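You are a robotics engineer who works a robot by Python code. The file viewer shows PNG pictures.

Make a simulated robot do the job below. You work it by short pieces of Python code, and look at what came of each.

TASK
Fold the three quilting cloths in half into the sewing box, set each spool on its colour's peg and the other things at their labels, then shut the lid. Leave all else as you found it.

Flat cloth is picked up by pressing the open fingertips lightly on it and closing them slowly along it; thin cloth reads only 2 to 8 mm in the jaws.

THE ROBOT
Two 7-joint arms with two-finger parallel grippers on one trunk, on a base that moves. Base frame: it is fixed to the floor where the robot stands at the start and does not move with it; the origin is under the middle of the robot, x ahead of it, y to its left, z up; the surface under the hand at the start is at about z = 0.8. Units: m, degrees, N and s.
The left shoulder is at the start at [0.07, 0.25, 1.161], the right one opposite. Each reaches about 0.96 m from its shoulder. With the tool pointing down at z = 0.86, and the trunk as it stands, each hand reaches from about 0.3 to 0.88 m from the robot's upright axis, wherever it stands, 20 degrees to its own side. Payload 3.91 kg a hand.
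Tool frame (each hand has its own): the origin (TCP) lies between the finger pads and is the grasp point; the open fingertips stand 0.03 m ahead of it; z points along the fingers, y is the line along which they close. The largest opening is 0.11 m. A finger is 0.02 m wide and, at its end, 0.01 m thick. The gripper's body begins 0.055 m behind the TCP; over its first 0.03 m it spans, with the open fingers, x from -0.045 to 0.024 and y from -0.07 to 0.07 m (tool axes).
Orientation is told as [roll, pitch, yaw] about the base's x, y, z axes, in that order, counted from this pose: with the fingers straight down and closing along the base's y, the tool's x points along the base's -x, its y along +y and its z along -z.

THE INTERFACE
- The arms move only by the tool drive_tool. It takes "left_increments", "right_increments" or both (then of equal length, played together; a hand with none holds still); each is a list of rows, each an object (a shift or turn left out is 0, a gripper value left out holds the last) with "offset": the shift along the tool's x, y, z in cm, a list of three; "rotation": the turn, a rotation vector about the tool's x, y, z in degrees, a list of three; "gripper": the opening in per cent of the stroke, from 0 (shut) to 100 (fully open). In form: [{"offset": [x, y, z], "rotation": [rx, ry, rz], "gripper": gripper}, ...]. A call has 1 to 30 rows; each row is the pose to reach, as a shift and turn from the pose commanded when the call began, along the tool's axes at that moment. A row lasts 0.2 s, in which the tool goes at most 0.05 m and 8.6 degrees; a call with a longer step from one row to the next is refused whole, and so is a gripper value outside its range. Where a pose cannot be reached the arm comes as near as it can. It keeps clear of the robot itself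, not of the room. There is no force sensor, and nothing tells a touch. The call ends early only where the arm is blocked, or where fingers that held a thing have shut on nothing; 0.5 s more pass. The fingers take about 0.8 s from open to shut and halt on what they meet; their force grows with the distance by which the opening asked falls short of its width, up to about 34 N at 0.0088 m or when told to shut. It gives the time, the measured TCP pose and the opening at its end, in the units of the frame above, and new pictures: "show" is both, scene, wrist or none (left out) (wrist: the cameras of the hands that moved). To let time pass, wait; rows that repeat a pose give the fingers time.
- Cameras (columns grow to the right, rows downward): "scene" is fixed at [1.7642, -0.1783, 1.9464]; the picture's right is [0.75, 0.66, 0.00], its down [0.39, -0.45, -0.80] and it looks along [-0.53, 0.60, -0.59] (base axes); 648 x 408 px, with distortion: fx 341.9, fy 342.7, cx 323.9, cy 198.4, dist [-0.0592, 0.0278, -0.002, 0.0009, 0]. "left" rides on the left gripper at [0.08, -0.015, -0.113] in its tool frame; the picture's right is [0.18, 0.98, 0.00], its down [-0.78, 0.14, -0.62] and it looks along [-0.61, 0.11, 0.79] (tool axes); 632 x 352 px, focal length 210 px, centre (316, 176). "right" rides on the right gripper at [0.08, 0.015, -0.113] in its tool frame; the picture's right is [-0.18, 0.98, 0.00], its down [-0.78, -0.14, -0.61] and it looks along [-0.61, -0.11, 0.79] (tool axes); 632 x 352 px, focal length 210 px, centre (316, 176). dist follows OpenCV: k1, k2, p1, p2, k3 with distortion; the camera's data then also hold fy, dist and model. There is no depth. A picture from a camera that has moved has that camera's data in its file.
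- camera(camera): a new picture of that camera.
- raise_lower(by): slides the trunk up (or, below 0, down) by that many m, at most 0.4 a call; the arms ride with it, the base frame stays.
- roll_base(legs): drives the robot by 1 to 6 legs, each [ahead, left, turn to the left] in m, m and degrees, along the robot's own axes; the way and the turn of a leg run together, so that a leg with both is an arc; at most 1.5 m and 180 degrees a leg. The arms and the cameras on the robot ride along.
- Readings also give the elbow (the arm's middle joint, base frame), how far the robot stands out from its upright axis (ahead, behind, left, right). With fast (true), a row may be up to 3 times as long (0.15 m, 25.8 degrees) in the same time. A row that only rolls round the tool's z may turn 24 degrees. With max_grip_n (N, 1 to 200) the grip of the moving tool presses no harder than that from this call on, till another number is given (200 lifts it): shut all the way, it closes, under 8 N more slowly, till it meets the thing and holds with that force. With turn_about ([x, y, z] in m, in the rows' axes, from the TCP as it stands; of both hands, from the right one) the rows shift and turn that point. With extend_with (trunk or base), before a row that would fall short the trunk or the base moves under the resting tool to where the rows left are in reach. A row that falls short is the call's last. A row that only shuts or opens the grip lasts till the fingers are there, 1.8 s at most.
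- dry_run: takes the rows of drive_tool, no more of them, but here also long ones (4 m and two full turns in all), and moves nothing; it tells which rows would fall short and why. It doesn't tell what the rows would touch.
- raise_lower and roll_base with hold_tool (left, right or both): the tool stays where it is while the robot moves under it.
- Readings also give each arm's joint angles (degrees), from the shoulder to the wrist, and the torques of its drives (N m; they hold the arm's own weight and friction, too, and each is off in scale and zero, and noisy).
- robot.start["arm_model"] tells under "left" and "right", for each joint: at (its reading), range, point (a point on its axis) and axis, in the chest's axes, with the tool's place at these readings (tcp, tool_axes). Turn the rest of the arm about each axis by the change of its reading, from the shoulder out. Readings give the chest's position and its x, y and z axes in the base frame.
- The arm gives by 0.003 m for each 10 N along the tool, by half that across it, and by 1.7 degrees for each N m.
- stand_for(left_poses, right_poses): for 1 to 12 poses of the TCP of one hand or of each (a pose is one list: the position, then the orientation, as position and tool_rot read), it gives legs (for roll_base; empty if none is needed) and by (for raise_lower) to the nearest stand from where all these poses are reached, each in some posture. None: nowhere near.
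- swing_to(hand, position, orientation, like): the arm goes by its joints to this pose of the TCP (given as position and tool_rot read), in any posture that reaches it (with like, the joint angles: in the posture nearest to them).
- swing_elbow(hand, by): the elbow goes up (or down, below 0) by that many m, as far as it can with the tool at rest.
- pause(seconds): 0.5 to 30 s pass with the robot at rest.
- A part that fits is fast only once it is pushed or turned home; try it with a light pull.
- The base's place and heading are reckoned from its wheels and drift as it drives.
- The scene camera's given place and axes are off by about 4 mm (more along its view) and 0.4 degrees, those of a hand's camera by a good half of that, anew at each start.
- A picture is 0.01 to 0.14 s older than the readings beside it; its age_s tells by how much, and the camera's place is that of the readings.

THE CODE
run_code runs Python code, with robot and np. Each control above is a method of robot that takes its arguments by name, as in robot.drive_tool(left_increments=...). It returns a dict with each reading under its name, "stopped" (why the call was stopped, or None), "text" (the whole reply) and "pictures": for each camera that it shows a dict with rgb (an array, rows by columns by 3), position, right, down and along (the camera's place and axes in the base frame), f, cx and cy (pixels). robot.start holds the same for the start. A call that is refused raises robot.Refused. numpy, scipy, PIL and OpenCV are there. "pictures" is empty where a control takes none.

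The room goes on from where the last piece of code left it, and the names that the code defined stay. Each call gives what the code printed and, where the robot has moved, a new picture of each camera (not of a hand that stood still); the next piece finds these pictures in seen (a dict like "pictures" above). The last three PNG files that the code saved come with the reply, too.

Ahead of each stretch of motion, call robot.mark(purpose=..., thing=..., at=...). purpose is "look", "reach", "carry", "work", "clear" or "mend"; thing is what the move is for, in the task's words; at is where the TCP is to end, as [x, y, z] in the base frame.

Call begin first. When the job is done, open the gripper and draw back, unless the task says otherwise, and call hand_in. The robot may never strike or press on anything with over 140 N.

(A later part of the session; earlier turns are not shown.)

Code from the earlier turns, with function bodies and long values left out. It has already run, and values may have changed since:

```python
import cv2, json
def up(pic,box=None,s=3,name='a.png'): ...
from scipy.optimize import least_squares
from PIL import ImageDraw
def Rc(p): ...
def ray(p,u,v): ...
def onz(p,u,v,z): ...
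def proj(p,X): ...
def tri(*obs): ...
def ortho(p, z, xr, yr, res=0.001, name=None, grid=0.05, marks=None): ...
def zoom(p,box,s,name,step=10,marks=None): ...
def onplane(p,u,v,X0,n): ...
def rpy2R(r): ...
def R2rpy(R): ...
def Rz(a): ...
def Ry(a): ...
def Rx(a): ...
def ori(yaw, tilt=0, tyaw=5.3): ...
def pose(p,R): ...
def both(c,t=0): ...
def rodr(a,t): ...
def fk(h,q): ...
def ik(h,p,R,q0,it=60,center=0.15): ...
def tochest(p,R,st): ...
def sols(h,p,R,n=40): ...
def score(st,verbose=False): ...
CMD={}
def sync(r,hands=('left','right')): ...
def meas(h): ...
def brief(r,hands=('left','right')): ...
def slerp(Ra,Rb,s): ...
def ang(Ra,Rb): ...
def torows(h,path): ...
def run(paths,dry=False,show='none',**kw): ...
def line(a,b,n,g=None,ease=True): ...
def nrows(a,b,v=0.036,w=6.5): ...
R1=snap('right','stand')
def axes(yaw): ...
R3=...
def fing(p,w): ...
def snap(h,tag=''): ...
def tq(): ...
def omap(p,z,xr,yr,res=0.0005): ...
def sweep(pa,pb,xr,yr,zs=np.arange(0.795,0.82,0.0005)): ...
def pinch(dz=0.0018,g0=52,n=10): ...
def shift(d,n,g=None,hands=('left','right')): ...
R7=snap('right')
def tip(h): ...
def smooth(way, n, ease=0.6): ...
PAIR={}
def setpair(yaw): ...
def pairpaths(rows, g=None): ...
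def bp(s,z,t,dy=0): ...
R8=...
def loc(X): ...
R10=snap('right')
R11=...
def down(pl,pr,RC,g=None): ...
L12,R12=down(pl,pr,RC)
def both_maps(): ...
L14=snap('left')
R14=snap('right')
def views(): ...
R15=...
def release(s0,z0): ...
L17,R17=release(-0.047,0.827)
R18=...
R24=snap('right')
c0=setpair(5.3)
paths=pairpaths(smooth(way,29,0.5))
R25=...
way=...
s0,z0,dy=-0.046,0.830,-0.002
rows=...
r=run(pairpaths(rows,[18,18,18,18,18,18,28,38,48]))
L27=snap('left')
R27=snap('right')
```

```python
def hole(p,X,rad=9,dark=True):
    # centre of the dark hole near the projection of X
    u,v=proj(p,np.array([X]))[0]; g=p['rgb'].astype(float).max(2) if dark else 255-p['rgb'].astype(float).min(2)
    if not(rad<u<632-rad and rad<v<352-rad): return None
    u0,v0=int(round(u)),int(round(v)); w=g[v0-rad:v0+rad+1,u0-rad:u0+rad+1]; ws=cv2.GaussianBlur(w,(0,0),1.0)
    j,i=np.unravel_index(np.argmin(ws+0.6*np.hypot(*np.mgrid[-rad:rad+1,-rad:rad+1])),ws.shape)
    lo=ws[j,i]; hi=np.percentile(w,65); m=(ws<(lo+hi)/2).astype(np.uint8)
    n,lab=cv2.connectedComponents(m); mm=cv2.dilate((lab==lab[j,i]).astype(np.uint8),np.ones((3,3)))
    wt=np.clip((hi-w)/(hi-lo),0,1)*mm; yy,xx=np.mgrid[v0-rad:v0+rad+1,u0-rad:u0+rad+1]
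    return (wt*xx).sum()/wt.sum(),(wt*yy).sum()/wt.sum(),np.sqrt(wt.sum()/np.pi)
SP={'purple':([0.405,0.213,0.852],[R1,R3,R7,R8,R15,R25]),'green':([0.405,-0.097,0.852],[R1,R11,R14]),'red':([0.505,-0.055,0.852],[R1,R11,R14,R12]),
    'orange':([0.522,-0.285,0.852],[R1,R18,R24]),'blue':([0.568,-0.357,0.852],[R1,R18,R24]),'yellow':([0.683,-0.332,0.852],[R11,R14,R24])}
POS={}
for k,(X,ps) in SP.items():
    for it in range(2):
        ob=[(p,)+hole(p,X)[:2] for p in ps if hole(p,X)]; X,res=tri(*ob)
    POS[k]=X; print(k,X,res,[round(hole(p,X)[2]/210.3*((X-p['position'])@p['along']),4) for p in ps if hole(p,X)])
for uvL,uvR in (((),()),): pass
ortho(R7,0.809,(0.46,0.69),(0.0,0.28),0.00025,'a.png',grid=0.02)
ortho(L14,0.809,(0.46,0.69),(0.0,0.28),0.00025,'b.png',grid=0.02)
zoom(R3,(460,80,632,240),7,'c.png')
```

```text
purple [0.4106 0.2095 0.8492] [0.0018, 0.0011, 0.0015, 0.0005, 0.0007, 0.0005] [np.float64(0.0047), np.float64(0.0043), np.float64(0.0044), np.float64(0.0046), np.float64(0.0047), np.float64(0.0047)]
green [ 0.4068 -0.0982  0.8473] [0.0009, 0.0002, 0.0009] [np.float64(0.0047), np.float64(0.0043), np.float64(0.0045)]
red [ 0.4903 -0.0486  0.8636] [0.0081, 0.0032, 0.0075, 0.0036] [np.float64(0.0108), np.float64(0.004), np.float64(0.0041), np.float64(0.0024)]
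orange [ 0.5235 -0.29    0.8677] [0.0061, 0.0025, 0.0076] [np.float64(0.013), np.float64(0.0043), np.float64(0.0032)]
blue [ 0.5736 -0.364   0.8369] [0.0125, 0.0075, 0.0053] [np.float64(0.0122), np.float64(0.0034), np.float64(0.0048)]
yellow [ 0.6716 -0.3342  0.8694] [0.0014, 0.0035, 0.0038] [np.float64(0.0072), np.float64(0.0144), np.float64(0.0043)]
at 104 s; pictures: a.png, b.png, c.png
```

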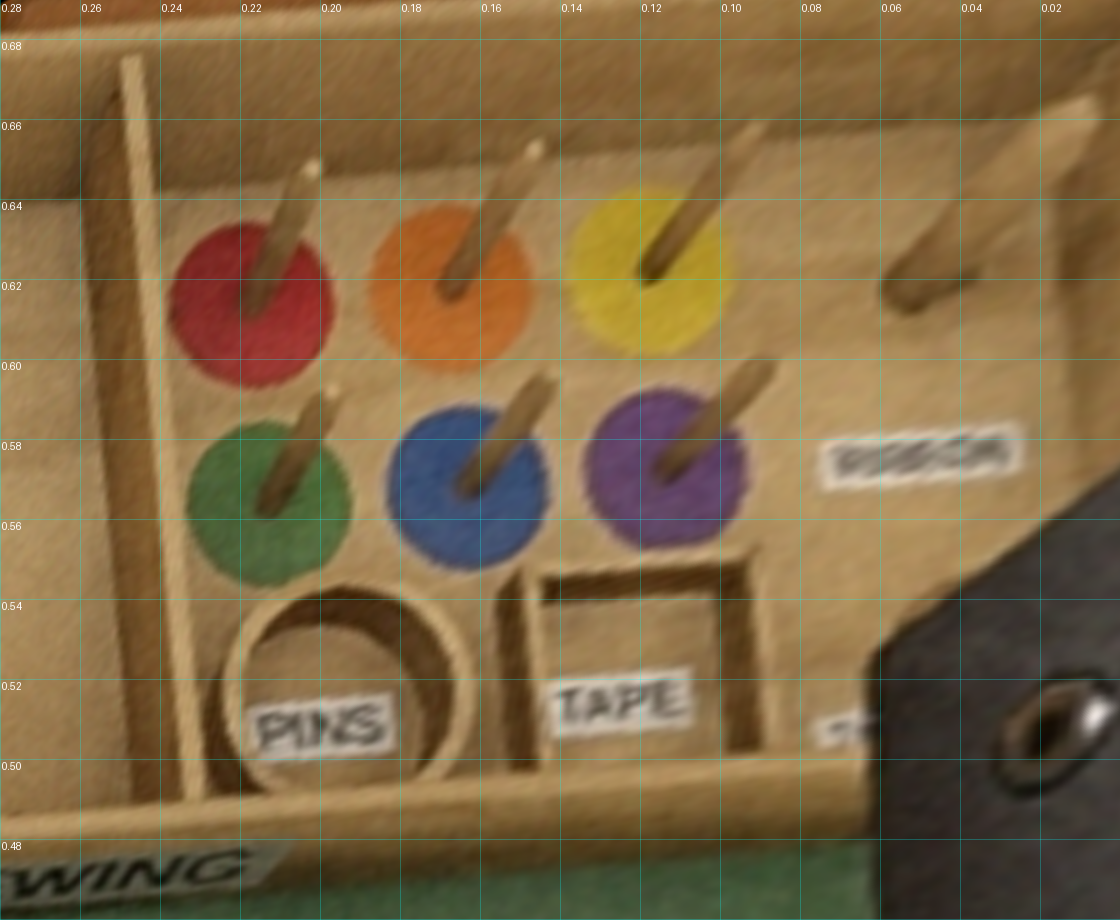

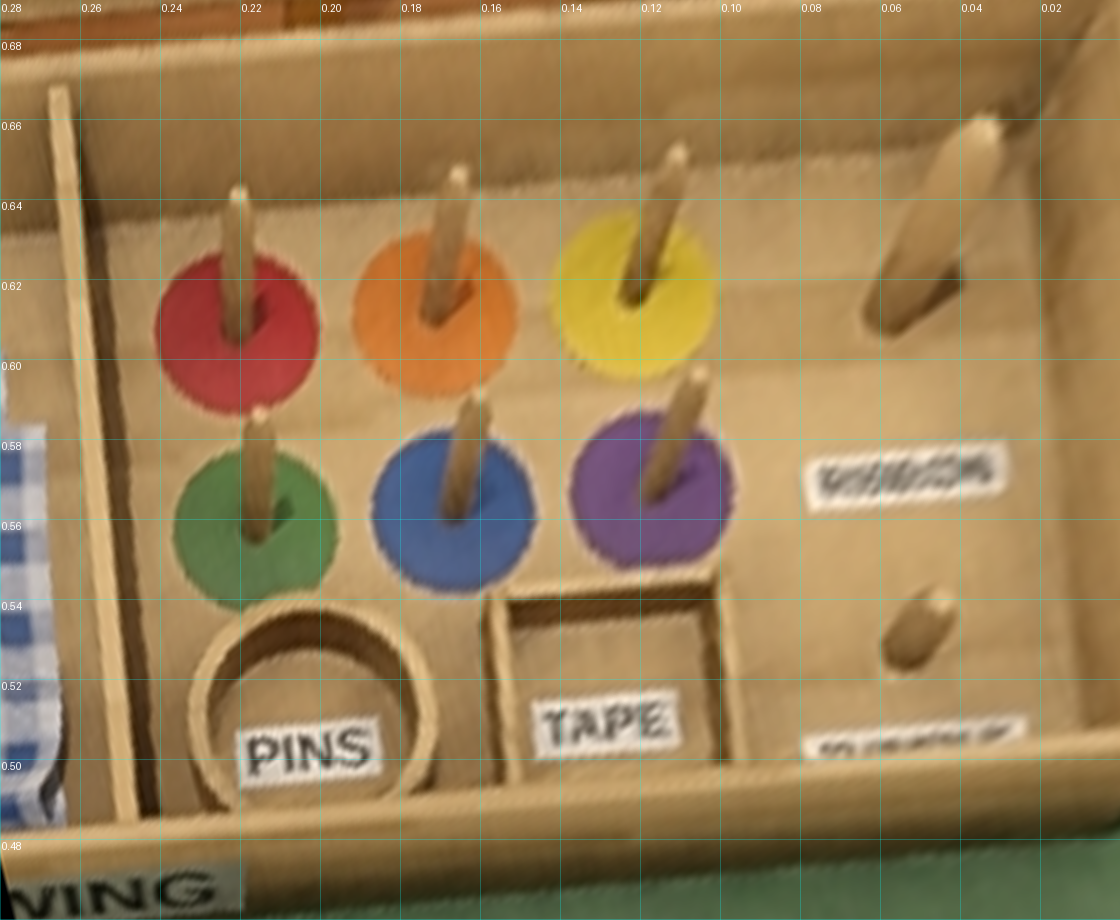

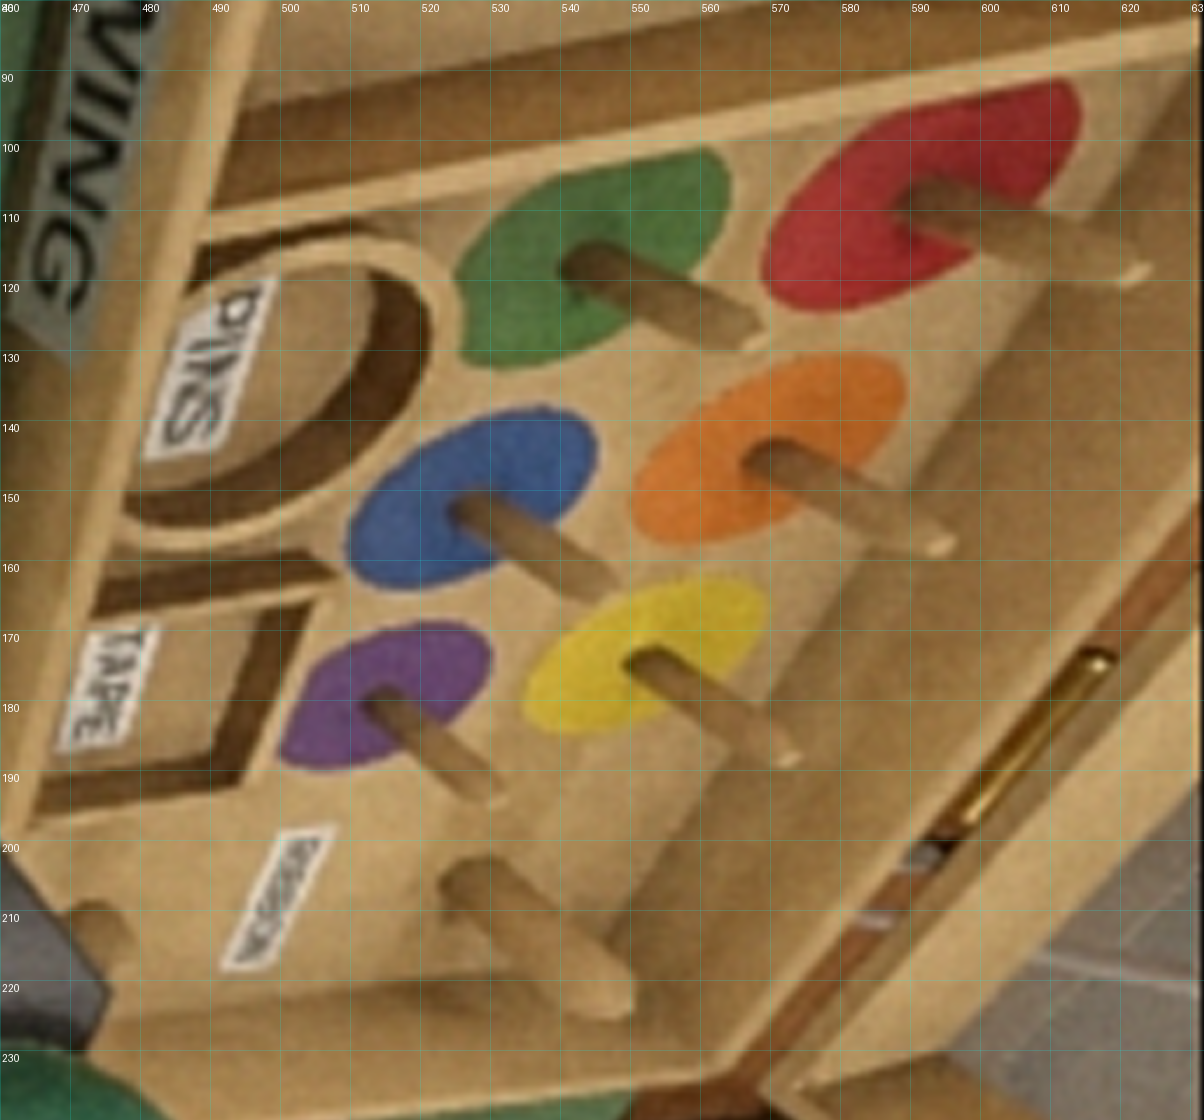

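```python
def samp(p,X):
    uv=proj(p,X).astype(np.float32); sh=uv.shape[:-1]; uv2=uv.reshape(sh[0],-1,2)
    return cv2.remap(p['rgb'].astype(np.float32),uv2[...,0],uv2[...,1],cv2.INTER_LINEAR,borderValue=(np.nan,)*3).reshape(sh+(3,))
def fitcirc(p,c,r,z,win=0.004,it=3,freer=True,arc=None,sign=0,tol=0.0004):
    c=np.array(c[:2],float); th=np.radians(np.arange(0,360,4.) if arc is None else np.arange(arc[0],arc[1],3.)); U=np.c_[np.cos(th),np.sin(th)]
    for k in range(it):
        rs=r+np.linspace(-win,win,41)
        X=np.concatenate([c+U[:,None,:]*rs[None,:,None],np.full((len(th),41,1),z)],-1); I=samp(p,X)
        I=cv2.GaussianBlur(I,(7,1),1.5); D=np.gradient(I,axis=1)
        G=np.linalg.norm(D,axis=2) if sign==0 else np.clip(sign*D.sum(2),0,None)
        ok=np.isfinite(G).all(1); G=np.nan_to_num(G)+1e-9
        G=G*np.exp(-0.5*(np.linspace(-1,1,41)/0.9)**2)
        j=G.argmax(1); idx=np.arange(41)[None]; Wt=G**3*(abs(idx-j[:,None])<=5); rr=(Wt*rs).sum(1)/Wt.sum(1)
        st=G.max(1); ok&=st>0.3*np.median(st[ok]) if ok.any() else False
        if ok.sum()<10: return None
        Pt=(c+U*rr[:,None])[ok]
        f=lambda a:np.linalg.norm(Pt-a[:2],axis=1)-(a[2] if freer else r)
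        s=least_squares(f,np.r_[c,r],loss='cauchy',f_scale=tol); c=s.x[:2]
        if freer: r=s.x[2]
        win=max(win*0.7,min(win,0.002))
    return np.r_[c,z],r,float((abs(f(s.x))<2*tol).sum()/len(th))
def cobs(p,X,r,**kw):
    o=fitcirc(p,X,r,X[2],**kw)
    return None if o is None else (p,)+tuple(proj(p,o[0][None])[0])
PEG={'purple':[0.5725,0.1135],'blue':[0.568,0.163],'green':[0.564,0.2125],'yellow':[0.622,0.1175],'orange':[0.6175,0.167],'red':[0.6135,0.217]}
for k,c in PEG.items():
    ob=[]
    for nm,p in (('R3',R3),('R7',R7),('R10',R10),('R17',R17),('R27',R27),('R15',R15),('R25',R25)):
        o=fitcirc(p,c,0.0205,0.809)
        if o and o[2]>0.5: print('  ',k,nm,o[0],round(o[1],4),round(o[2],2)); ob.append((p,)+tuple(proj(p,o[0][None])[0]))
    if len(ob)>1: print(k,*tri(*ob))
for k,c,ps in (('purple',[0.4106,0.2095],[R1,R3,R7,R8,R15,R25]),('green',[0.4068,-0.0982],[R1,R11,R14]),('red',[0.508,-0.06],[R1,R11,R14,R12]),('orange',[0.526,-0.292],[R1,R18,R24]),('blue',[0.573,-0.363],[R1,R18,R24]),('yellow',[0.69,-0.338],[R11,R14,R24])):
    for p in ps:
        o=fitcirc(p,c,0.0168,0.848,win=0.007,freer=False,it=4); 
        if o: o2=fitcirc(p,o[0],0.0045,0.848,win=0.002,sign=1); print(k,o[0],round(o[2],2),'hole',o2)
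```

```text
purple R3 [0.5723 0.1135 0.809 ] 0.0207 0.9
   purple R7 [0.5725 0.1137 0.809 ] 0.0205 0.93
   purple R10 [0.5721 0.1129 0.809 ] 0.0202 0.71
   purple R17 [0.5743 0.1126 0.809 ] 0.0201 0.73
   purple R27 [0.5729 0.1129 0.809 ] 0.0204 0.67
   purple R15 [0.5725 0.1137 0.809 ] 0.0208 0.7
   purple R25 [0.573  0.1128 0.809 ] 0.0203 0.66
purple [0.5729 0.1131 0.8089] [0.0003, 0.0005, 0.0008, 0.0013, 0.0002, 0.0005, 0.0003]
   blue R3 [0.5682 0.163  0.809 ] 0.0206 0.93
   blue R7 [0.5681 0.1631 0.809 ] 0.0206 0.94
   blue R10 [0.5684 0.162  0.809 ] 0.0205 0.67
   blue R17 [0.5686 0.1622 0.809 ] 0.0205 0.66
   blue R27 [0.5685 0.1621 0.809 ] 0.0207 0.52
   blue R15 [0.5709 0.1614 0.809 ] 0.0201 0.72
   blue R25 [0.5706 0.1614 0.809 ] 0.0204 0.69
blue [0.57   0.1608 0.8071] [0.0007, 0.0011, 0.0008, 0.0007, 0.0008, 0.0012, 0.001]
   green R3 [0.5639 0.2128 0.809 ] 0.0208 0.67
   green R7 [0.5639 0.2129 0.809 ] 0.0207 0.9
   green R10 [0.564  0.2115 0.809 ] 0.0207 0.89
   green R17 [0.5642 0.2116 0.809 ] 0.0207 0.87
   green R27 [0.5646 0.2114 0.809 ] 0.0205 0.88
   green R15 [0.5662 0.2104 0.809 ] 0.0207 0.8
   green R25 [0.5663 0.2105 0.809 ] 0.0206 0.83
green [0.5655 0.2108 0.8076] [0.0011, 0.0014, 0.0009, 0.0007, 0.0005, 0.0013, 0.0013]
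   yellow R3 [0.6222 0.1176 0.809 ] 0.0207 0.89
   yellow R7 [0.6221 0.1179 0.809 ] 0.0206 0.93
   yellow R10 [0.623  0.1174 0.809 ] 0.0204 0.69
   yellow R17 [0.6223 0.1163 0.809 ] 0.0214 0.7
   yellow R27 [0.6231 0.1172 0.809 ] 0.0204 0.71
   yellow R15 [0.6226 0.1168 0.809 ] 0.0203 0.66
   yellow R25 [0.6216 0.1161 0.809 ] 0.0198 0.69
yellow [0.622  0.1177 0.8097] [0.0005, 0.0006, 0.0007, 0.0006, 0.0006, 0.0004, 0.001]
   orange R3 [0.6178 0.1674 0.809 ] 0.0209 0.93
   orange R7 [0.6177 0.1675 0.809 ] 0.0207 0.91
   orange R10 [0.6181 0.1664 0.809 ] 0.0209 0.94
   orange R17 [0.6184 0.1665 0.809 ] 0.0208 0.93
   orange R27 [0.6184 0.1662 0.809 ] 0.0207 0.94
   orange R15 [0.6185 0.1678 0.809 ] 0.0181 0.8
   orange R25 [0.6189 0.1652 0.809 ] 0.0203 0.72
orange [0.6186 0.1665 0.8086] [0.0005, 0.0007, 0.0004, 0.0001, 0.0005, 0.0008, 0.0013]
   red R3 [0.6137 0.217  0.809 ] 0.0208 0.78
   red R7 [0.6137 0.2172 0.809 ] 0.0207 0.92
   red R10 [0.6138 0.2159 0.809 ] 0.0206 0.89
   red R17 [0.614  0.2158 0.809 ] 0.0205 0.88
   red R27 [0.6143 0.2159 0.809 ] 0.0206 0.89
   red R15 [0.6157 0.2148 0.809 ] 0.0205 0.7
   red R25 [0.614  0.2176 0.809 ] 0.0204 0.51
red [0.6146 0.216  0.8084] [0.0006, 0.0009, 0.0007, 0.0005, 0.0004, 0.0017, 0.0011]
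purple [0.4122 0.2091 0.848 ] 0.57 hole (array([0.4126, 0.2103, 0.848 ]), np.float64(0.0044247553697035055), 1.0)
purple [0.4111 0.2097 0.848 ] 0.58 hole (array([0.4101, 0.2095, 0.848 ]), np.float64(0.00465158595025814), 1.0)
purple [0.4093 0.2105 0.848 ] 0.74 hole (array([0.4097, 0.2099, 0.848 ]), np.float64(0.004543948651808417), 1.0)
purple [0.4093 0.2079 0.848 ] 0.57 hole (array([0.4097, 0.2075, 0.848 ]), np.float64(0.004820174004103646), 1.0)
purple [0.4094 0.2081 0.848 ] 0.68 hole (array([0.4097, 0.2075, 0.848 ]), np.float64(0.004773678003451963), 1.0)
purple [0.4095 0.2084 0.848 ] 0.64 hole (array([0.4098, 0.2078, 0.848 ]), np.float64(0.0047540769830671055), 1.0)
green [ 0.407  -0.0979  0.848 ] 0.69 hole (array([ 0.4076, -0.0984,  0.848 ]), np.float64(0.004473715010517708), 1.0)
green [ 0.4071 -0.0976  0.848 ] 0.66 hole (array([ 0.4065, -0.0981,  0.848 ]), np.float64(0.004787149918914931), 1.0)
green [ 0.4051 -0.0967  0.848 ] 0.68 hole (array([ 0.4059, -0.0971,  0.848 ]), np.float64(0.00463313181163459), 1.0)
red [ 0.5087 -0.0588  0.848 ] 0.96 hole (array([ 0.5088, -0.0593,  0.848 ]), np.float64(0.004355291516184843), 1.0)
red [ 0.5077 -0.0588  0.848 ] 0.57 hole (array([ 0.5087, -0.0588,  0.848 ]), np.float64(0.004807141683931775), 1.0)
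red [ 0.5086 -0.0577  0.848 ] 0.64 hole (array([ 0.5078, -0.0577,  0.848 ]), np.float64(0.004741447348202406), 1.0)
red [ 0.5086 -0.0606  0.848 ] 0.49 hole (array([ 0.5099, -0.0603,  0.848 ]), np.float64(0.005001636894099159), 1.0)
orange [ 0.5256 -0.2903  0.848 ] 0.72 hole (array([ 0.5253, -0.2905,  0.848 ]), np.float64(0.004270837992358671), 0.9666666666666667)
orange [ 0.525 -0.293  0.848] 0.47 hole (array([ 0.5251, -0.2917,  0.848 ]), np.float64(0.004947702095476718), 1.0)
orange [ 0.5245 -0.2916  0.848 ] 0.44 hole (array([ 0.5247, -0.2904,  0.848 ]), np.float64(0.004801064028190085), 1.0)
blue [ 0.5714 -0.3613  0.848 ] 0.91 hole (array([ 0.572 , -0.3616,  0.848 ]), np.float64(0.00420353389546719), 0.9777777777777777)
blue [ 0.5733 -0.3633  0.848 ] 0.51 hole (array([ 0.5728, -0.364 ,  0.848 ]), np.float64(0.004863248548348544), 1.0)
blue [ 0.5727 -0.362   0.848 ] 0.56 hole (array([ 0.5721, -0.3625,  0.848 ]), np.float64(0.004699529104509573), 1.0)
yellow [ 0.6919 -0.3414  0.848 ] 0.5 hole (array([ 0.6907, -0.3418,  0.848 ]), np.float64(0.004540178470093809), 0.9555555555555556)
yellow [ 0.6873 -0.3395  0.848 ] 0.59 hole (array([ 0.6882, -0.3391,  0.848 ]), np.float64(0.00453344488277173), 1.0)
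yellow [ 0.6899 -0.3377  0.848 ] 0.4 hole (array([ 0.69  , -0.3389,  0.848 ]), np.float64(0.004863417172065743), 1.0)
at 104 s; pictures: none, as the robot has not moved
```

```python
PEG={'purple':[0.5725,0.1133],'blue':[0.5683,0.1627],'green':[0.564,0.2121],'yellow':[0.6223,0.1176],'orange':[0.618,0.167],'red':[0.6138,0.2164]}
POS={'purple':[0.4097,0.209],'green':[0.4066,-0.0978],'red':[0.5087,-0.059],'orange':[0.525,-0.291],'blue':[0.5722,-0.3626],'yellow':[0.6897,-0.3395]}
FY=-0.0018   # the fingers' middle along the tool's y, as the right camera sees it
ZT=0.848; ZG=0.862
def move(h,way,g=None,v=0.034,ease=0.7,n=None,extra=0,dry=False,**kw):
    # way: rows x,y,z,yaw[,tilt] of the TCP; starts from the commanded pose
    p,R=CMD[h]; y0,t0=YT[h]
    W=[list(p)+[y0,t0]]+[list(w)+[0]*(5-len(w)) for w in way]; Wn=np.array(W,float)
    L=np.linalg.norm(np.diff(Wn[:,:3],axis=0),axis=1).sum()
    n=n or max(3,int(np.ceil(L/v)))
    while True:
        rows=smooth(W,n,ease); path=[(r[:3],ori(r[3],r[4]),None) for r in rows]
        pp=[(p,R)]+path
        if all(np.linalg.norm(a[0]-b[0])<0.049 and ang(a[1],b[1])<8.4 for a,b in zip(pp,pp[1:])): break
        n+=1
    if g is not None:
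        gs=np.linspace(g[0],g[1],n+1)[1:] if isinstance(g,tuple) else [g]*n
        path=[(a,b,c) for (a,b,_),c in zip(path,gs)]
    path+=[path[-1]]*extra
    if dry: return run({h:path},dry=True)
    for i in range(0,len(path),30): r=run({h:path[i:i+30]},**kw)
    YT[h]=(Wn[-1][3],Wn[-1][4]); return r
YT={'right':(-84.7,0),'left':(-84.7,0)}
def over(c,yaw,z): return list(np.array([c[0],c[1],z])-FY*ori(yaw)[:,1])+[yaw]
def mk(purpose,thing,at): robot.mark(purpose=purpose,thing=thing,at=[float(v) for v in at[:3]])
def see_top(p,c,z=ZT,r=0.0047):
    o=fitcirc(p,c,r,z,win=0.003,sign=1); return o
def look(p,c,z,half=0.06,name='a.png',marks=None):
    ortho(p,z,(c[0]-half,c[0]+half),(c[1]-half*1.3,c[1]+half*1.3),half/400,name,grid=0.01,marks=marks if marks is not None else [c])
k='purple'; yw=-85
mk('reach','purple spool',over(POS[k],yw,ZG))
move('right',[[0.425,0.232,0.945,yw],over(POS[k],yw,0.905)],g=50,v=0.022)
A=snap('right'); o=see_top(A,POS[k]); print(o); look(A,o[0],ZT)
```

```text
t 105.3 stopped None
  right [0.4106 0.2076 0.9059] [0.1, 0.0, -85.1] w 0.0558 err mm [-0.9 -1.6  0.9] q [ 90.   1. -99.  90. -90.  80.  -6.]
(array([0.4099, 0.2088, 0.848 ]), np.float64(0.0048906314988498316), 1.0)
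at 105 s; pictures: scene, right, a.png
```

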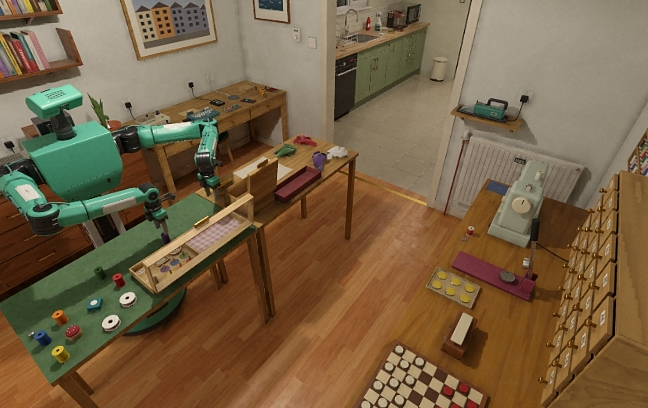

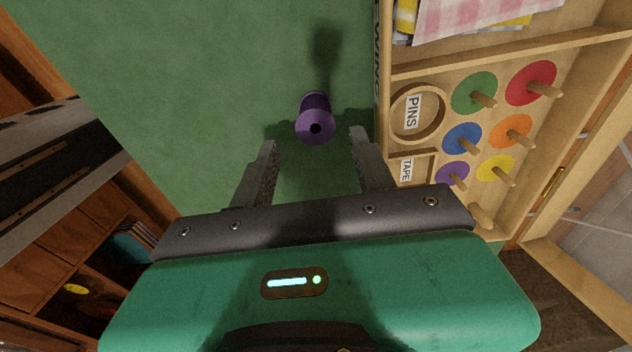

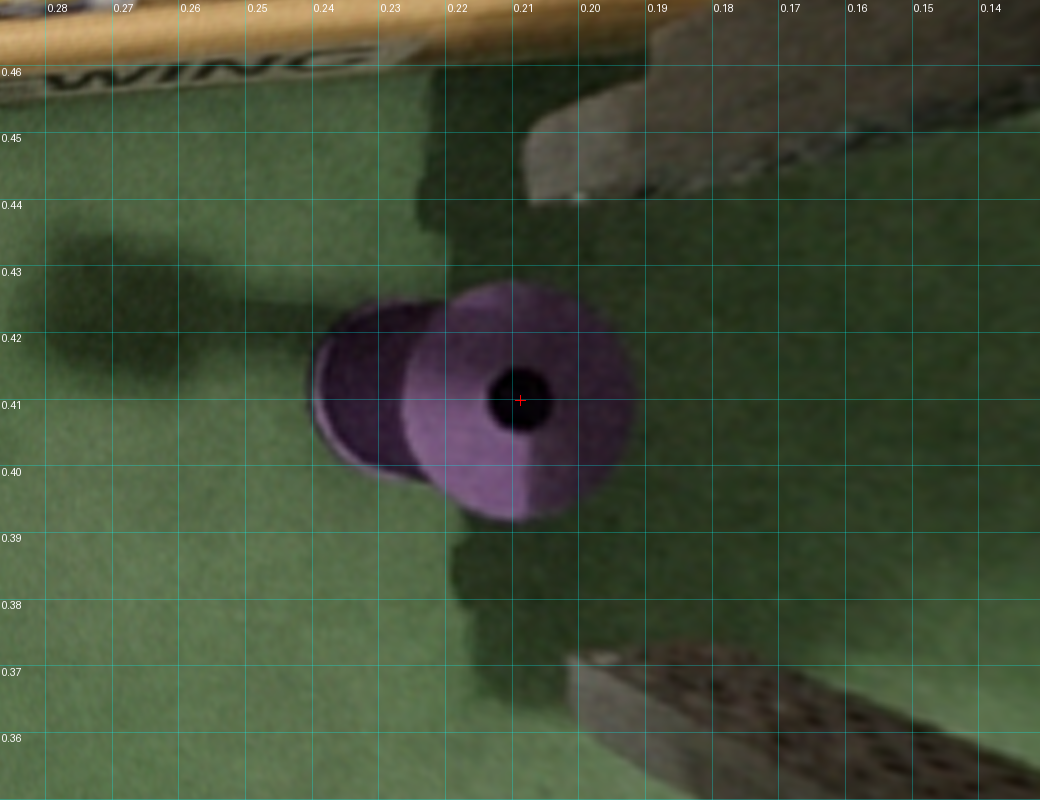

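```python
BIAS=np.array([-0.0009,-0.0013,0.0008])
def tgt(w): w=list(w); return list(np.array(w[:3])-BIAS)+w[3:]
def grip(h,g,F=None):
    p,R=CMD[h]; kw={} if F is None else {'max_grip_n':F}
    return run({h:[(p,R,g)]},**kw)
POS[k]=o[0][:2]
move('right',[tgt(over(POS[k],yw,ZG))],g=(50,42),v=0.012)
B=snap('right'); o=see_top(B,POS[k]); print('before',o)
print('tri',tri((A,)+tuple(proj(A,see_top(A,POS[k])[0][None])[0]),(B,)+tuple(proj(B,o[0][None])[0])))
grip('right',0,12)
Cc=snap('right'); o=see_top(Cc,POS[k]); print('after',o)
def intool(p,X): return p['tR'].T@(np.array(X)-p['tp'])
print('in tool',intool(Cc,o[0]))
zoom(Cc,(250,80,380,200),8,'a.png')
```

```text
t 106.4 stopped None
  right [0.4117 0.2084 0.8617] [0.3, 0.0, -85.1] w 0.0458 err mm [-0.9 -1.9  0.5] q [  87.    0. -102.   88.  -94.   78.   -6.]
before (array([0.4101, 0.2085, 0.848 ]), np.float64(0.004984590419647141), 1.0)
tri (array([0.4101, 0.2096, 0.8498]), [0.0002, 0.0002])
t 107.9 stopped None
  right [0.4118 0.2082 0.8615] [0.0, -0.3, -85.1] w 0.0342 err mm [-0.8 -2.1  0.3] q [  86.    0. -102.   88.  -93.   78.   -6.]
after (array([0.4094, 0.2084, 0.848 ]), np.float64(0.005042402441905419), 1.0)
in tool [ 0.0005 -0.0023  0.0135]
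at 108 s; pictures: scene, right, a.png
```

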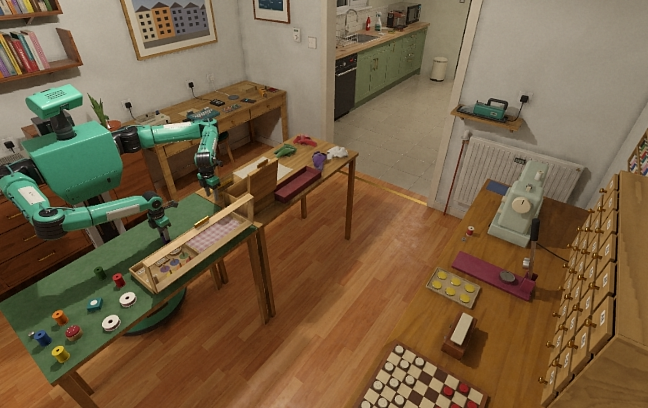

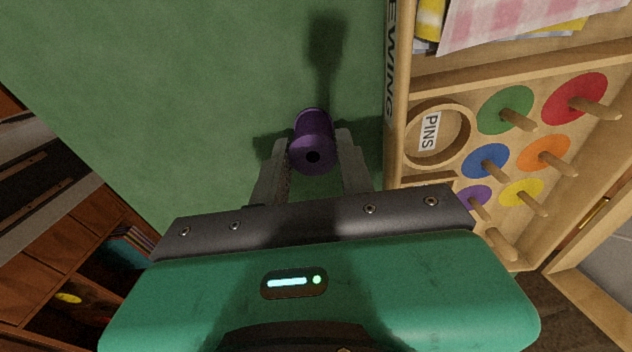

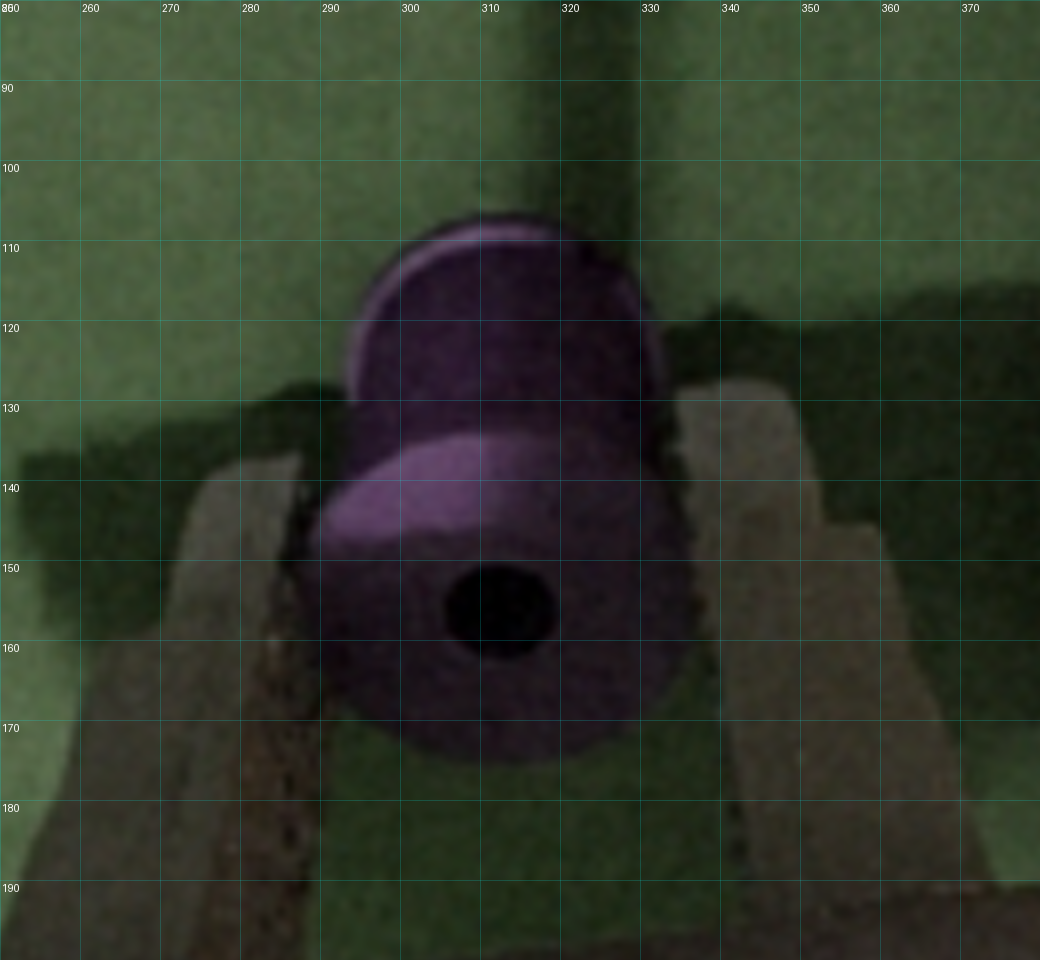

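```python
ZT=0.849
def hold_off(p,c,z=None):
    o=see_top(p,c,ZT if z is None else z); return intool(p,o[0])
OFF=hold_off(Cc,POS[k]); print(OFF)
def above(c,yaw,z,off): 
    d=ori(yaw)@np.array([off[0],off[1],0]); return [c[0]-d[0],c[1]-d[1],z,yaw]
def pegfit(p,names=None,verbose=True):
    ds=[]
    for n,c in PEG.items():
        if names and n not in names: continue
        o=fitcirc(p,c,0.0206,0.809,win=0.003,freer=False)
        if o and o[2]>0.4:
            ds.append((o[0][:2]-c,o[2]))
            if verbose: print('   disc',n,np.round((o[0][:2]-c)*1000,1),round(o[2],2))
    D=np.array([d for d,w in ds]); w=np.array([w for d,w in ds])**2; m=np.median(D,0)
    w=w*(np.linalg.norm(D-m,axis=1)<0.0012); return (D*w[:,None]).sum(0)/w.sum() if w.sum()>0 else m
def spool_axis(p,off):
    # the held spool's top hole, and where its bottom centre is if it has not turned
    X=p['tp']+p['tR']@off; o=see_top(p,X,X[2]); t=intool(p,o[0]); return t,p['tp']+p['tR']@(t+[0,0,0.049])
def check(k,off,names=None):
    H=snap('right'); d=pegfit(H,names); t,b=spool_axis(H,off); pg=np.array(PEG[k])+d
    print('top in tool',t,'bottom',b,'peg',pg,'miss mm',np.round((pg-b[:2])*1000,1))
    th=np.radians(np.arange(0,360,20)); ring=b+0.0175*np.c_[np.cos(th),np.sin(th),0*th]; disc=np.r_[pg,0.809]+0.0206*np.c_[np.cos(th),np.sin(th),0*th]
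    im=zoom(H,(240,60,400,200),7,None,step=0); dr=ImageDraw.Draw(im)
    for P,col in ((ring,(0,255,0)),(disc,(0,255,255))):
        for u,v in proj(H,P): x,y=(u-240)*7,(v-60)*7; dr.ellipse([x-2,y-2,x+2,y+2],fill=col)
    im.save('a.png'); return H,pg-b[:2]
p=CMD['right'][0]; e=tgt(above(PEG[k],yw,0.916,OFF))
mk('carry','purple spool',above(PEG[k],yw,0.871,OFF))
move('right',[[p[0]+0.004,p[1]-0.002,0.905,yw],[0.45,0.185,0.932,yw],[e[0]-0.025,e[1]+0.015,0.93,yw],e],v=0.026)
H,miss=check(k,OFF)
```

```text
[ 0.0011 -0.0022  0.0125]
t 110.4 stopped None
  right [0.575  0.1119 0.9156] [0.0, -0.2, -85.0] w 0.0342 err mm [-0.7 -1.8  0.4] q [ 90.   7. -98.  69. -88.  82. -33.]
   disc purple [ 1.6 -2.1] 0.64
   disc blue [ 1.4 -1.9] 1.0
   disc yellow [ 1.4 -2.4] 0.96
   disc orange [ 1.5 -1.8] 1.0
top in tool [ 0.0011 -0.0021  0.0125] bottom [0.5728 0.1126 0.8541] peg [0.574  0.1113] miss mm [ 1.1 -1.3]
at 110 s; pictures: scene, right, a.png
```

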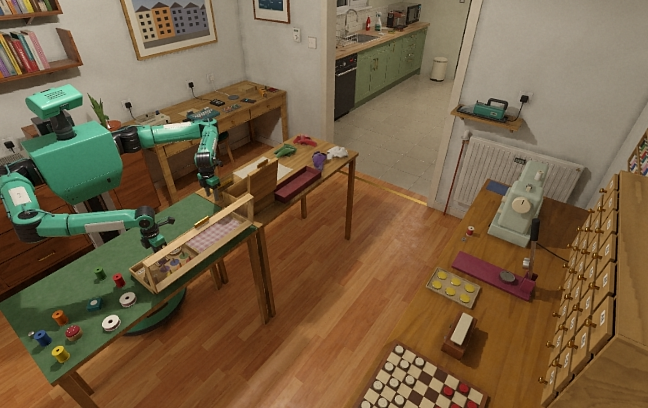

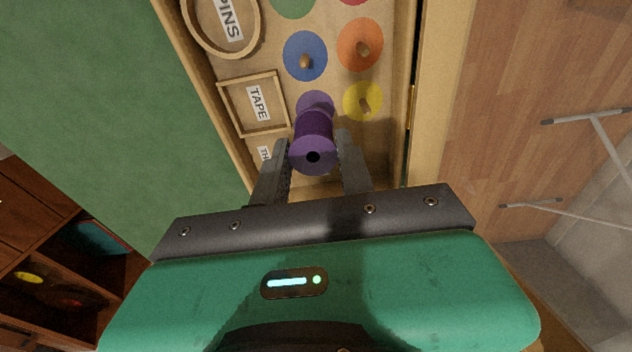

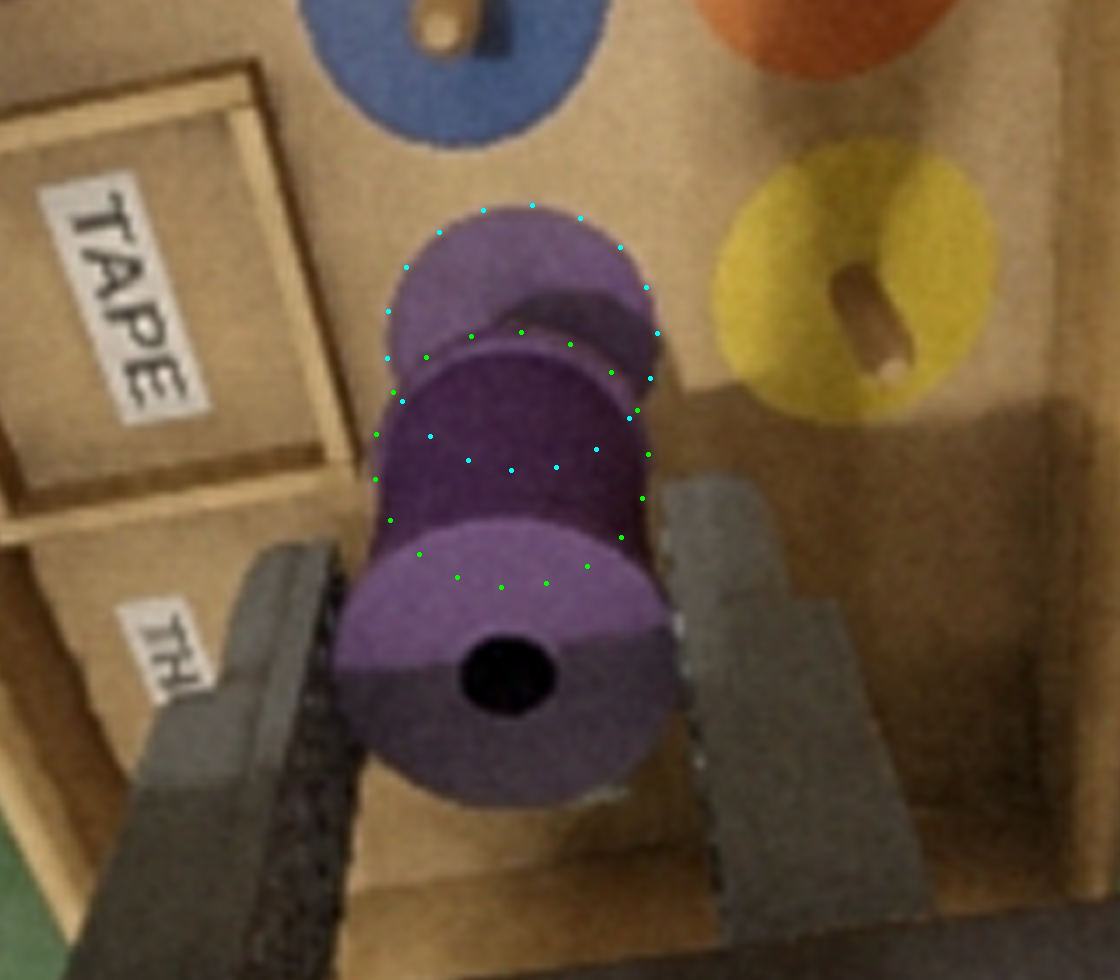

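```python
p,R=CMD['right']; q=p+[miss[0],miss[1]+0.0003,0]
path=[(np.r_[q[:2],z],R,None) for z in (0.912,0.908,0.904,0.900,0.896,0.892)]
run({'right':path}); H,m2=check(k,OFF)
```

```text
t 111.8 stopped None
  right [0.5763 0.1109 0.8927] [0.0, -0.2, -85.1] w 0.0342 err mm [-0.5 -1.7  0.7] q [ 88.   7. -99.  68. -89.  81. -34.]
   disc purple [ 1.4 -2.1] 0.7
   disc blue [ 1.3 -2. ] 1.0
   disc yellow [ 1.3 -2.3] 0.92
   disc orange [ 1.4 -1.9] 1.0
top in tool [ 0.0014 -0.0021  0.0125] bottom [0.5741 0.1119 0.8312] peg [0.5738 0.1112] miss mm [-0.3 -0.6]
at 112 s; pictures: scene, right, a.png
```

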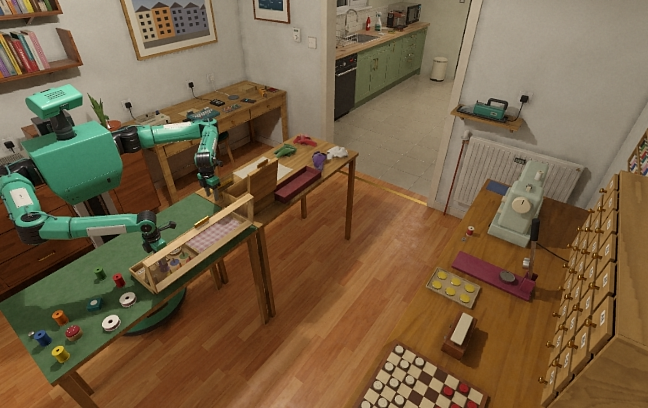

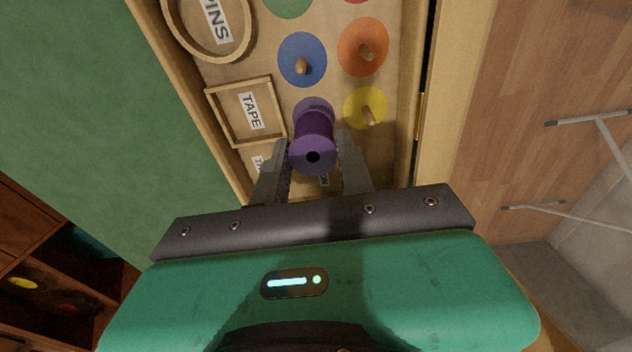

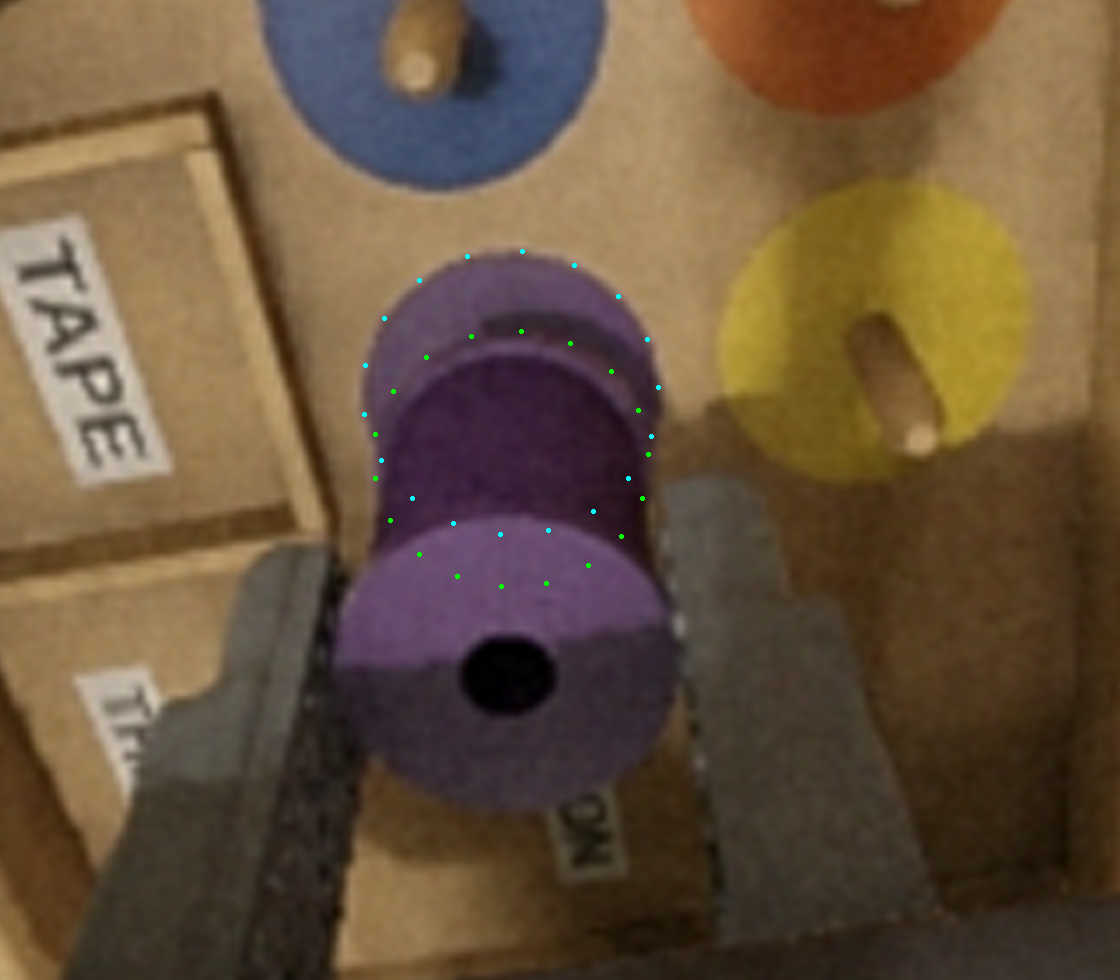

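```python
def lower(zs,dxy=(0,0)):
    p,R=CMD['right']; return run({'right':[(np.r_[p[:2]+np.array(dxy),z],R,None) for z in zs]})
lower([0.885,0.878,0.872,0.8695]); H,m2=check(k,OFF)
mk('clear','purple spool',list(CMD['right'][0][:2])+[0.91])
grip('right',42)
p=CMD['right'][0]; k='green'
mk('reach','green spool',over(POS[k],yw,ZG))
move('right',[[p[0],p[1],0.90,yw],[p[0]-0.02,p[1]-0.02,0.925,yw],[0.44,-0.06,0.925,yw],tgt(over(POS[k],yw,0.903))],g=(42,50),v=0.03)
A=snap('right'); o=see_top(A,POS[k],ZT); print(o); look(A,o[0],ZT,name='b.png')
up(snap('scene'),(110,220,230,310),9,'c.png')
```

```text
t 112.9 stopped None
  right [0.5766 0.1107 0.8709] [0.0, -0.2, -85.1] w 0.0344 err mm [-0.2 -1.9  1.4] q [ 86.   7. -99.  67. -90.  79. -34.]
   disc purple [ 1.5 -2.4] 0.64
   disc blue [ 1.4 -2.2] 1.0
   disc yellow [ 1.6 -2.7] 0.97
   disc orange [ 1.6 -2.3] 1.0
top in tool [ 0.0012 -0.0022  0.0125] bottom [0.5743 0.1115 0.8094] peg [0.574  0.1109] miss mm [-0.3 -0.5]
t 113.6 stopped None
  right [0.5763 0.1109 0.8705] [0.0, -0.3, -85.1] w 0.0464 err mm [-0.5 -1.7  1. ] q [  86.    7. -100.   67.  -90.   79.  -34.]
t 117.0 stopped None
  right [ 0.4081 -0.0974  0.9022] [-0.1, -0.2, -85.0] w 0.0554 err mm [-1.2 -1.1  0. ] q [  92.   45. -103.  117.  -94.   79.  -22.]
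(array([ 0.4059, -0.098 ,  0.849 ]), np.float64(0.004890385049078091), 1.0)
at 117 s; pictures: scene, right, a.png, b.png, c.png
```

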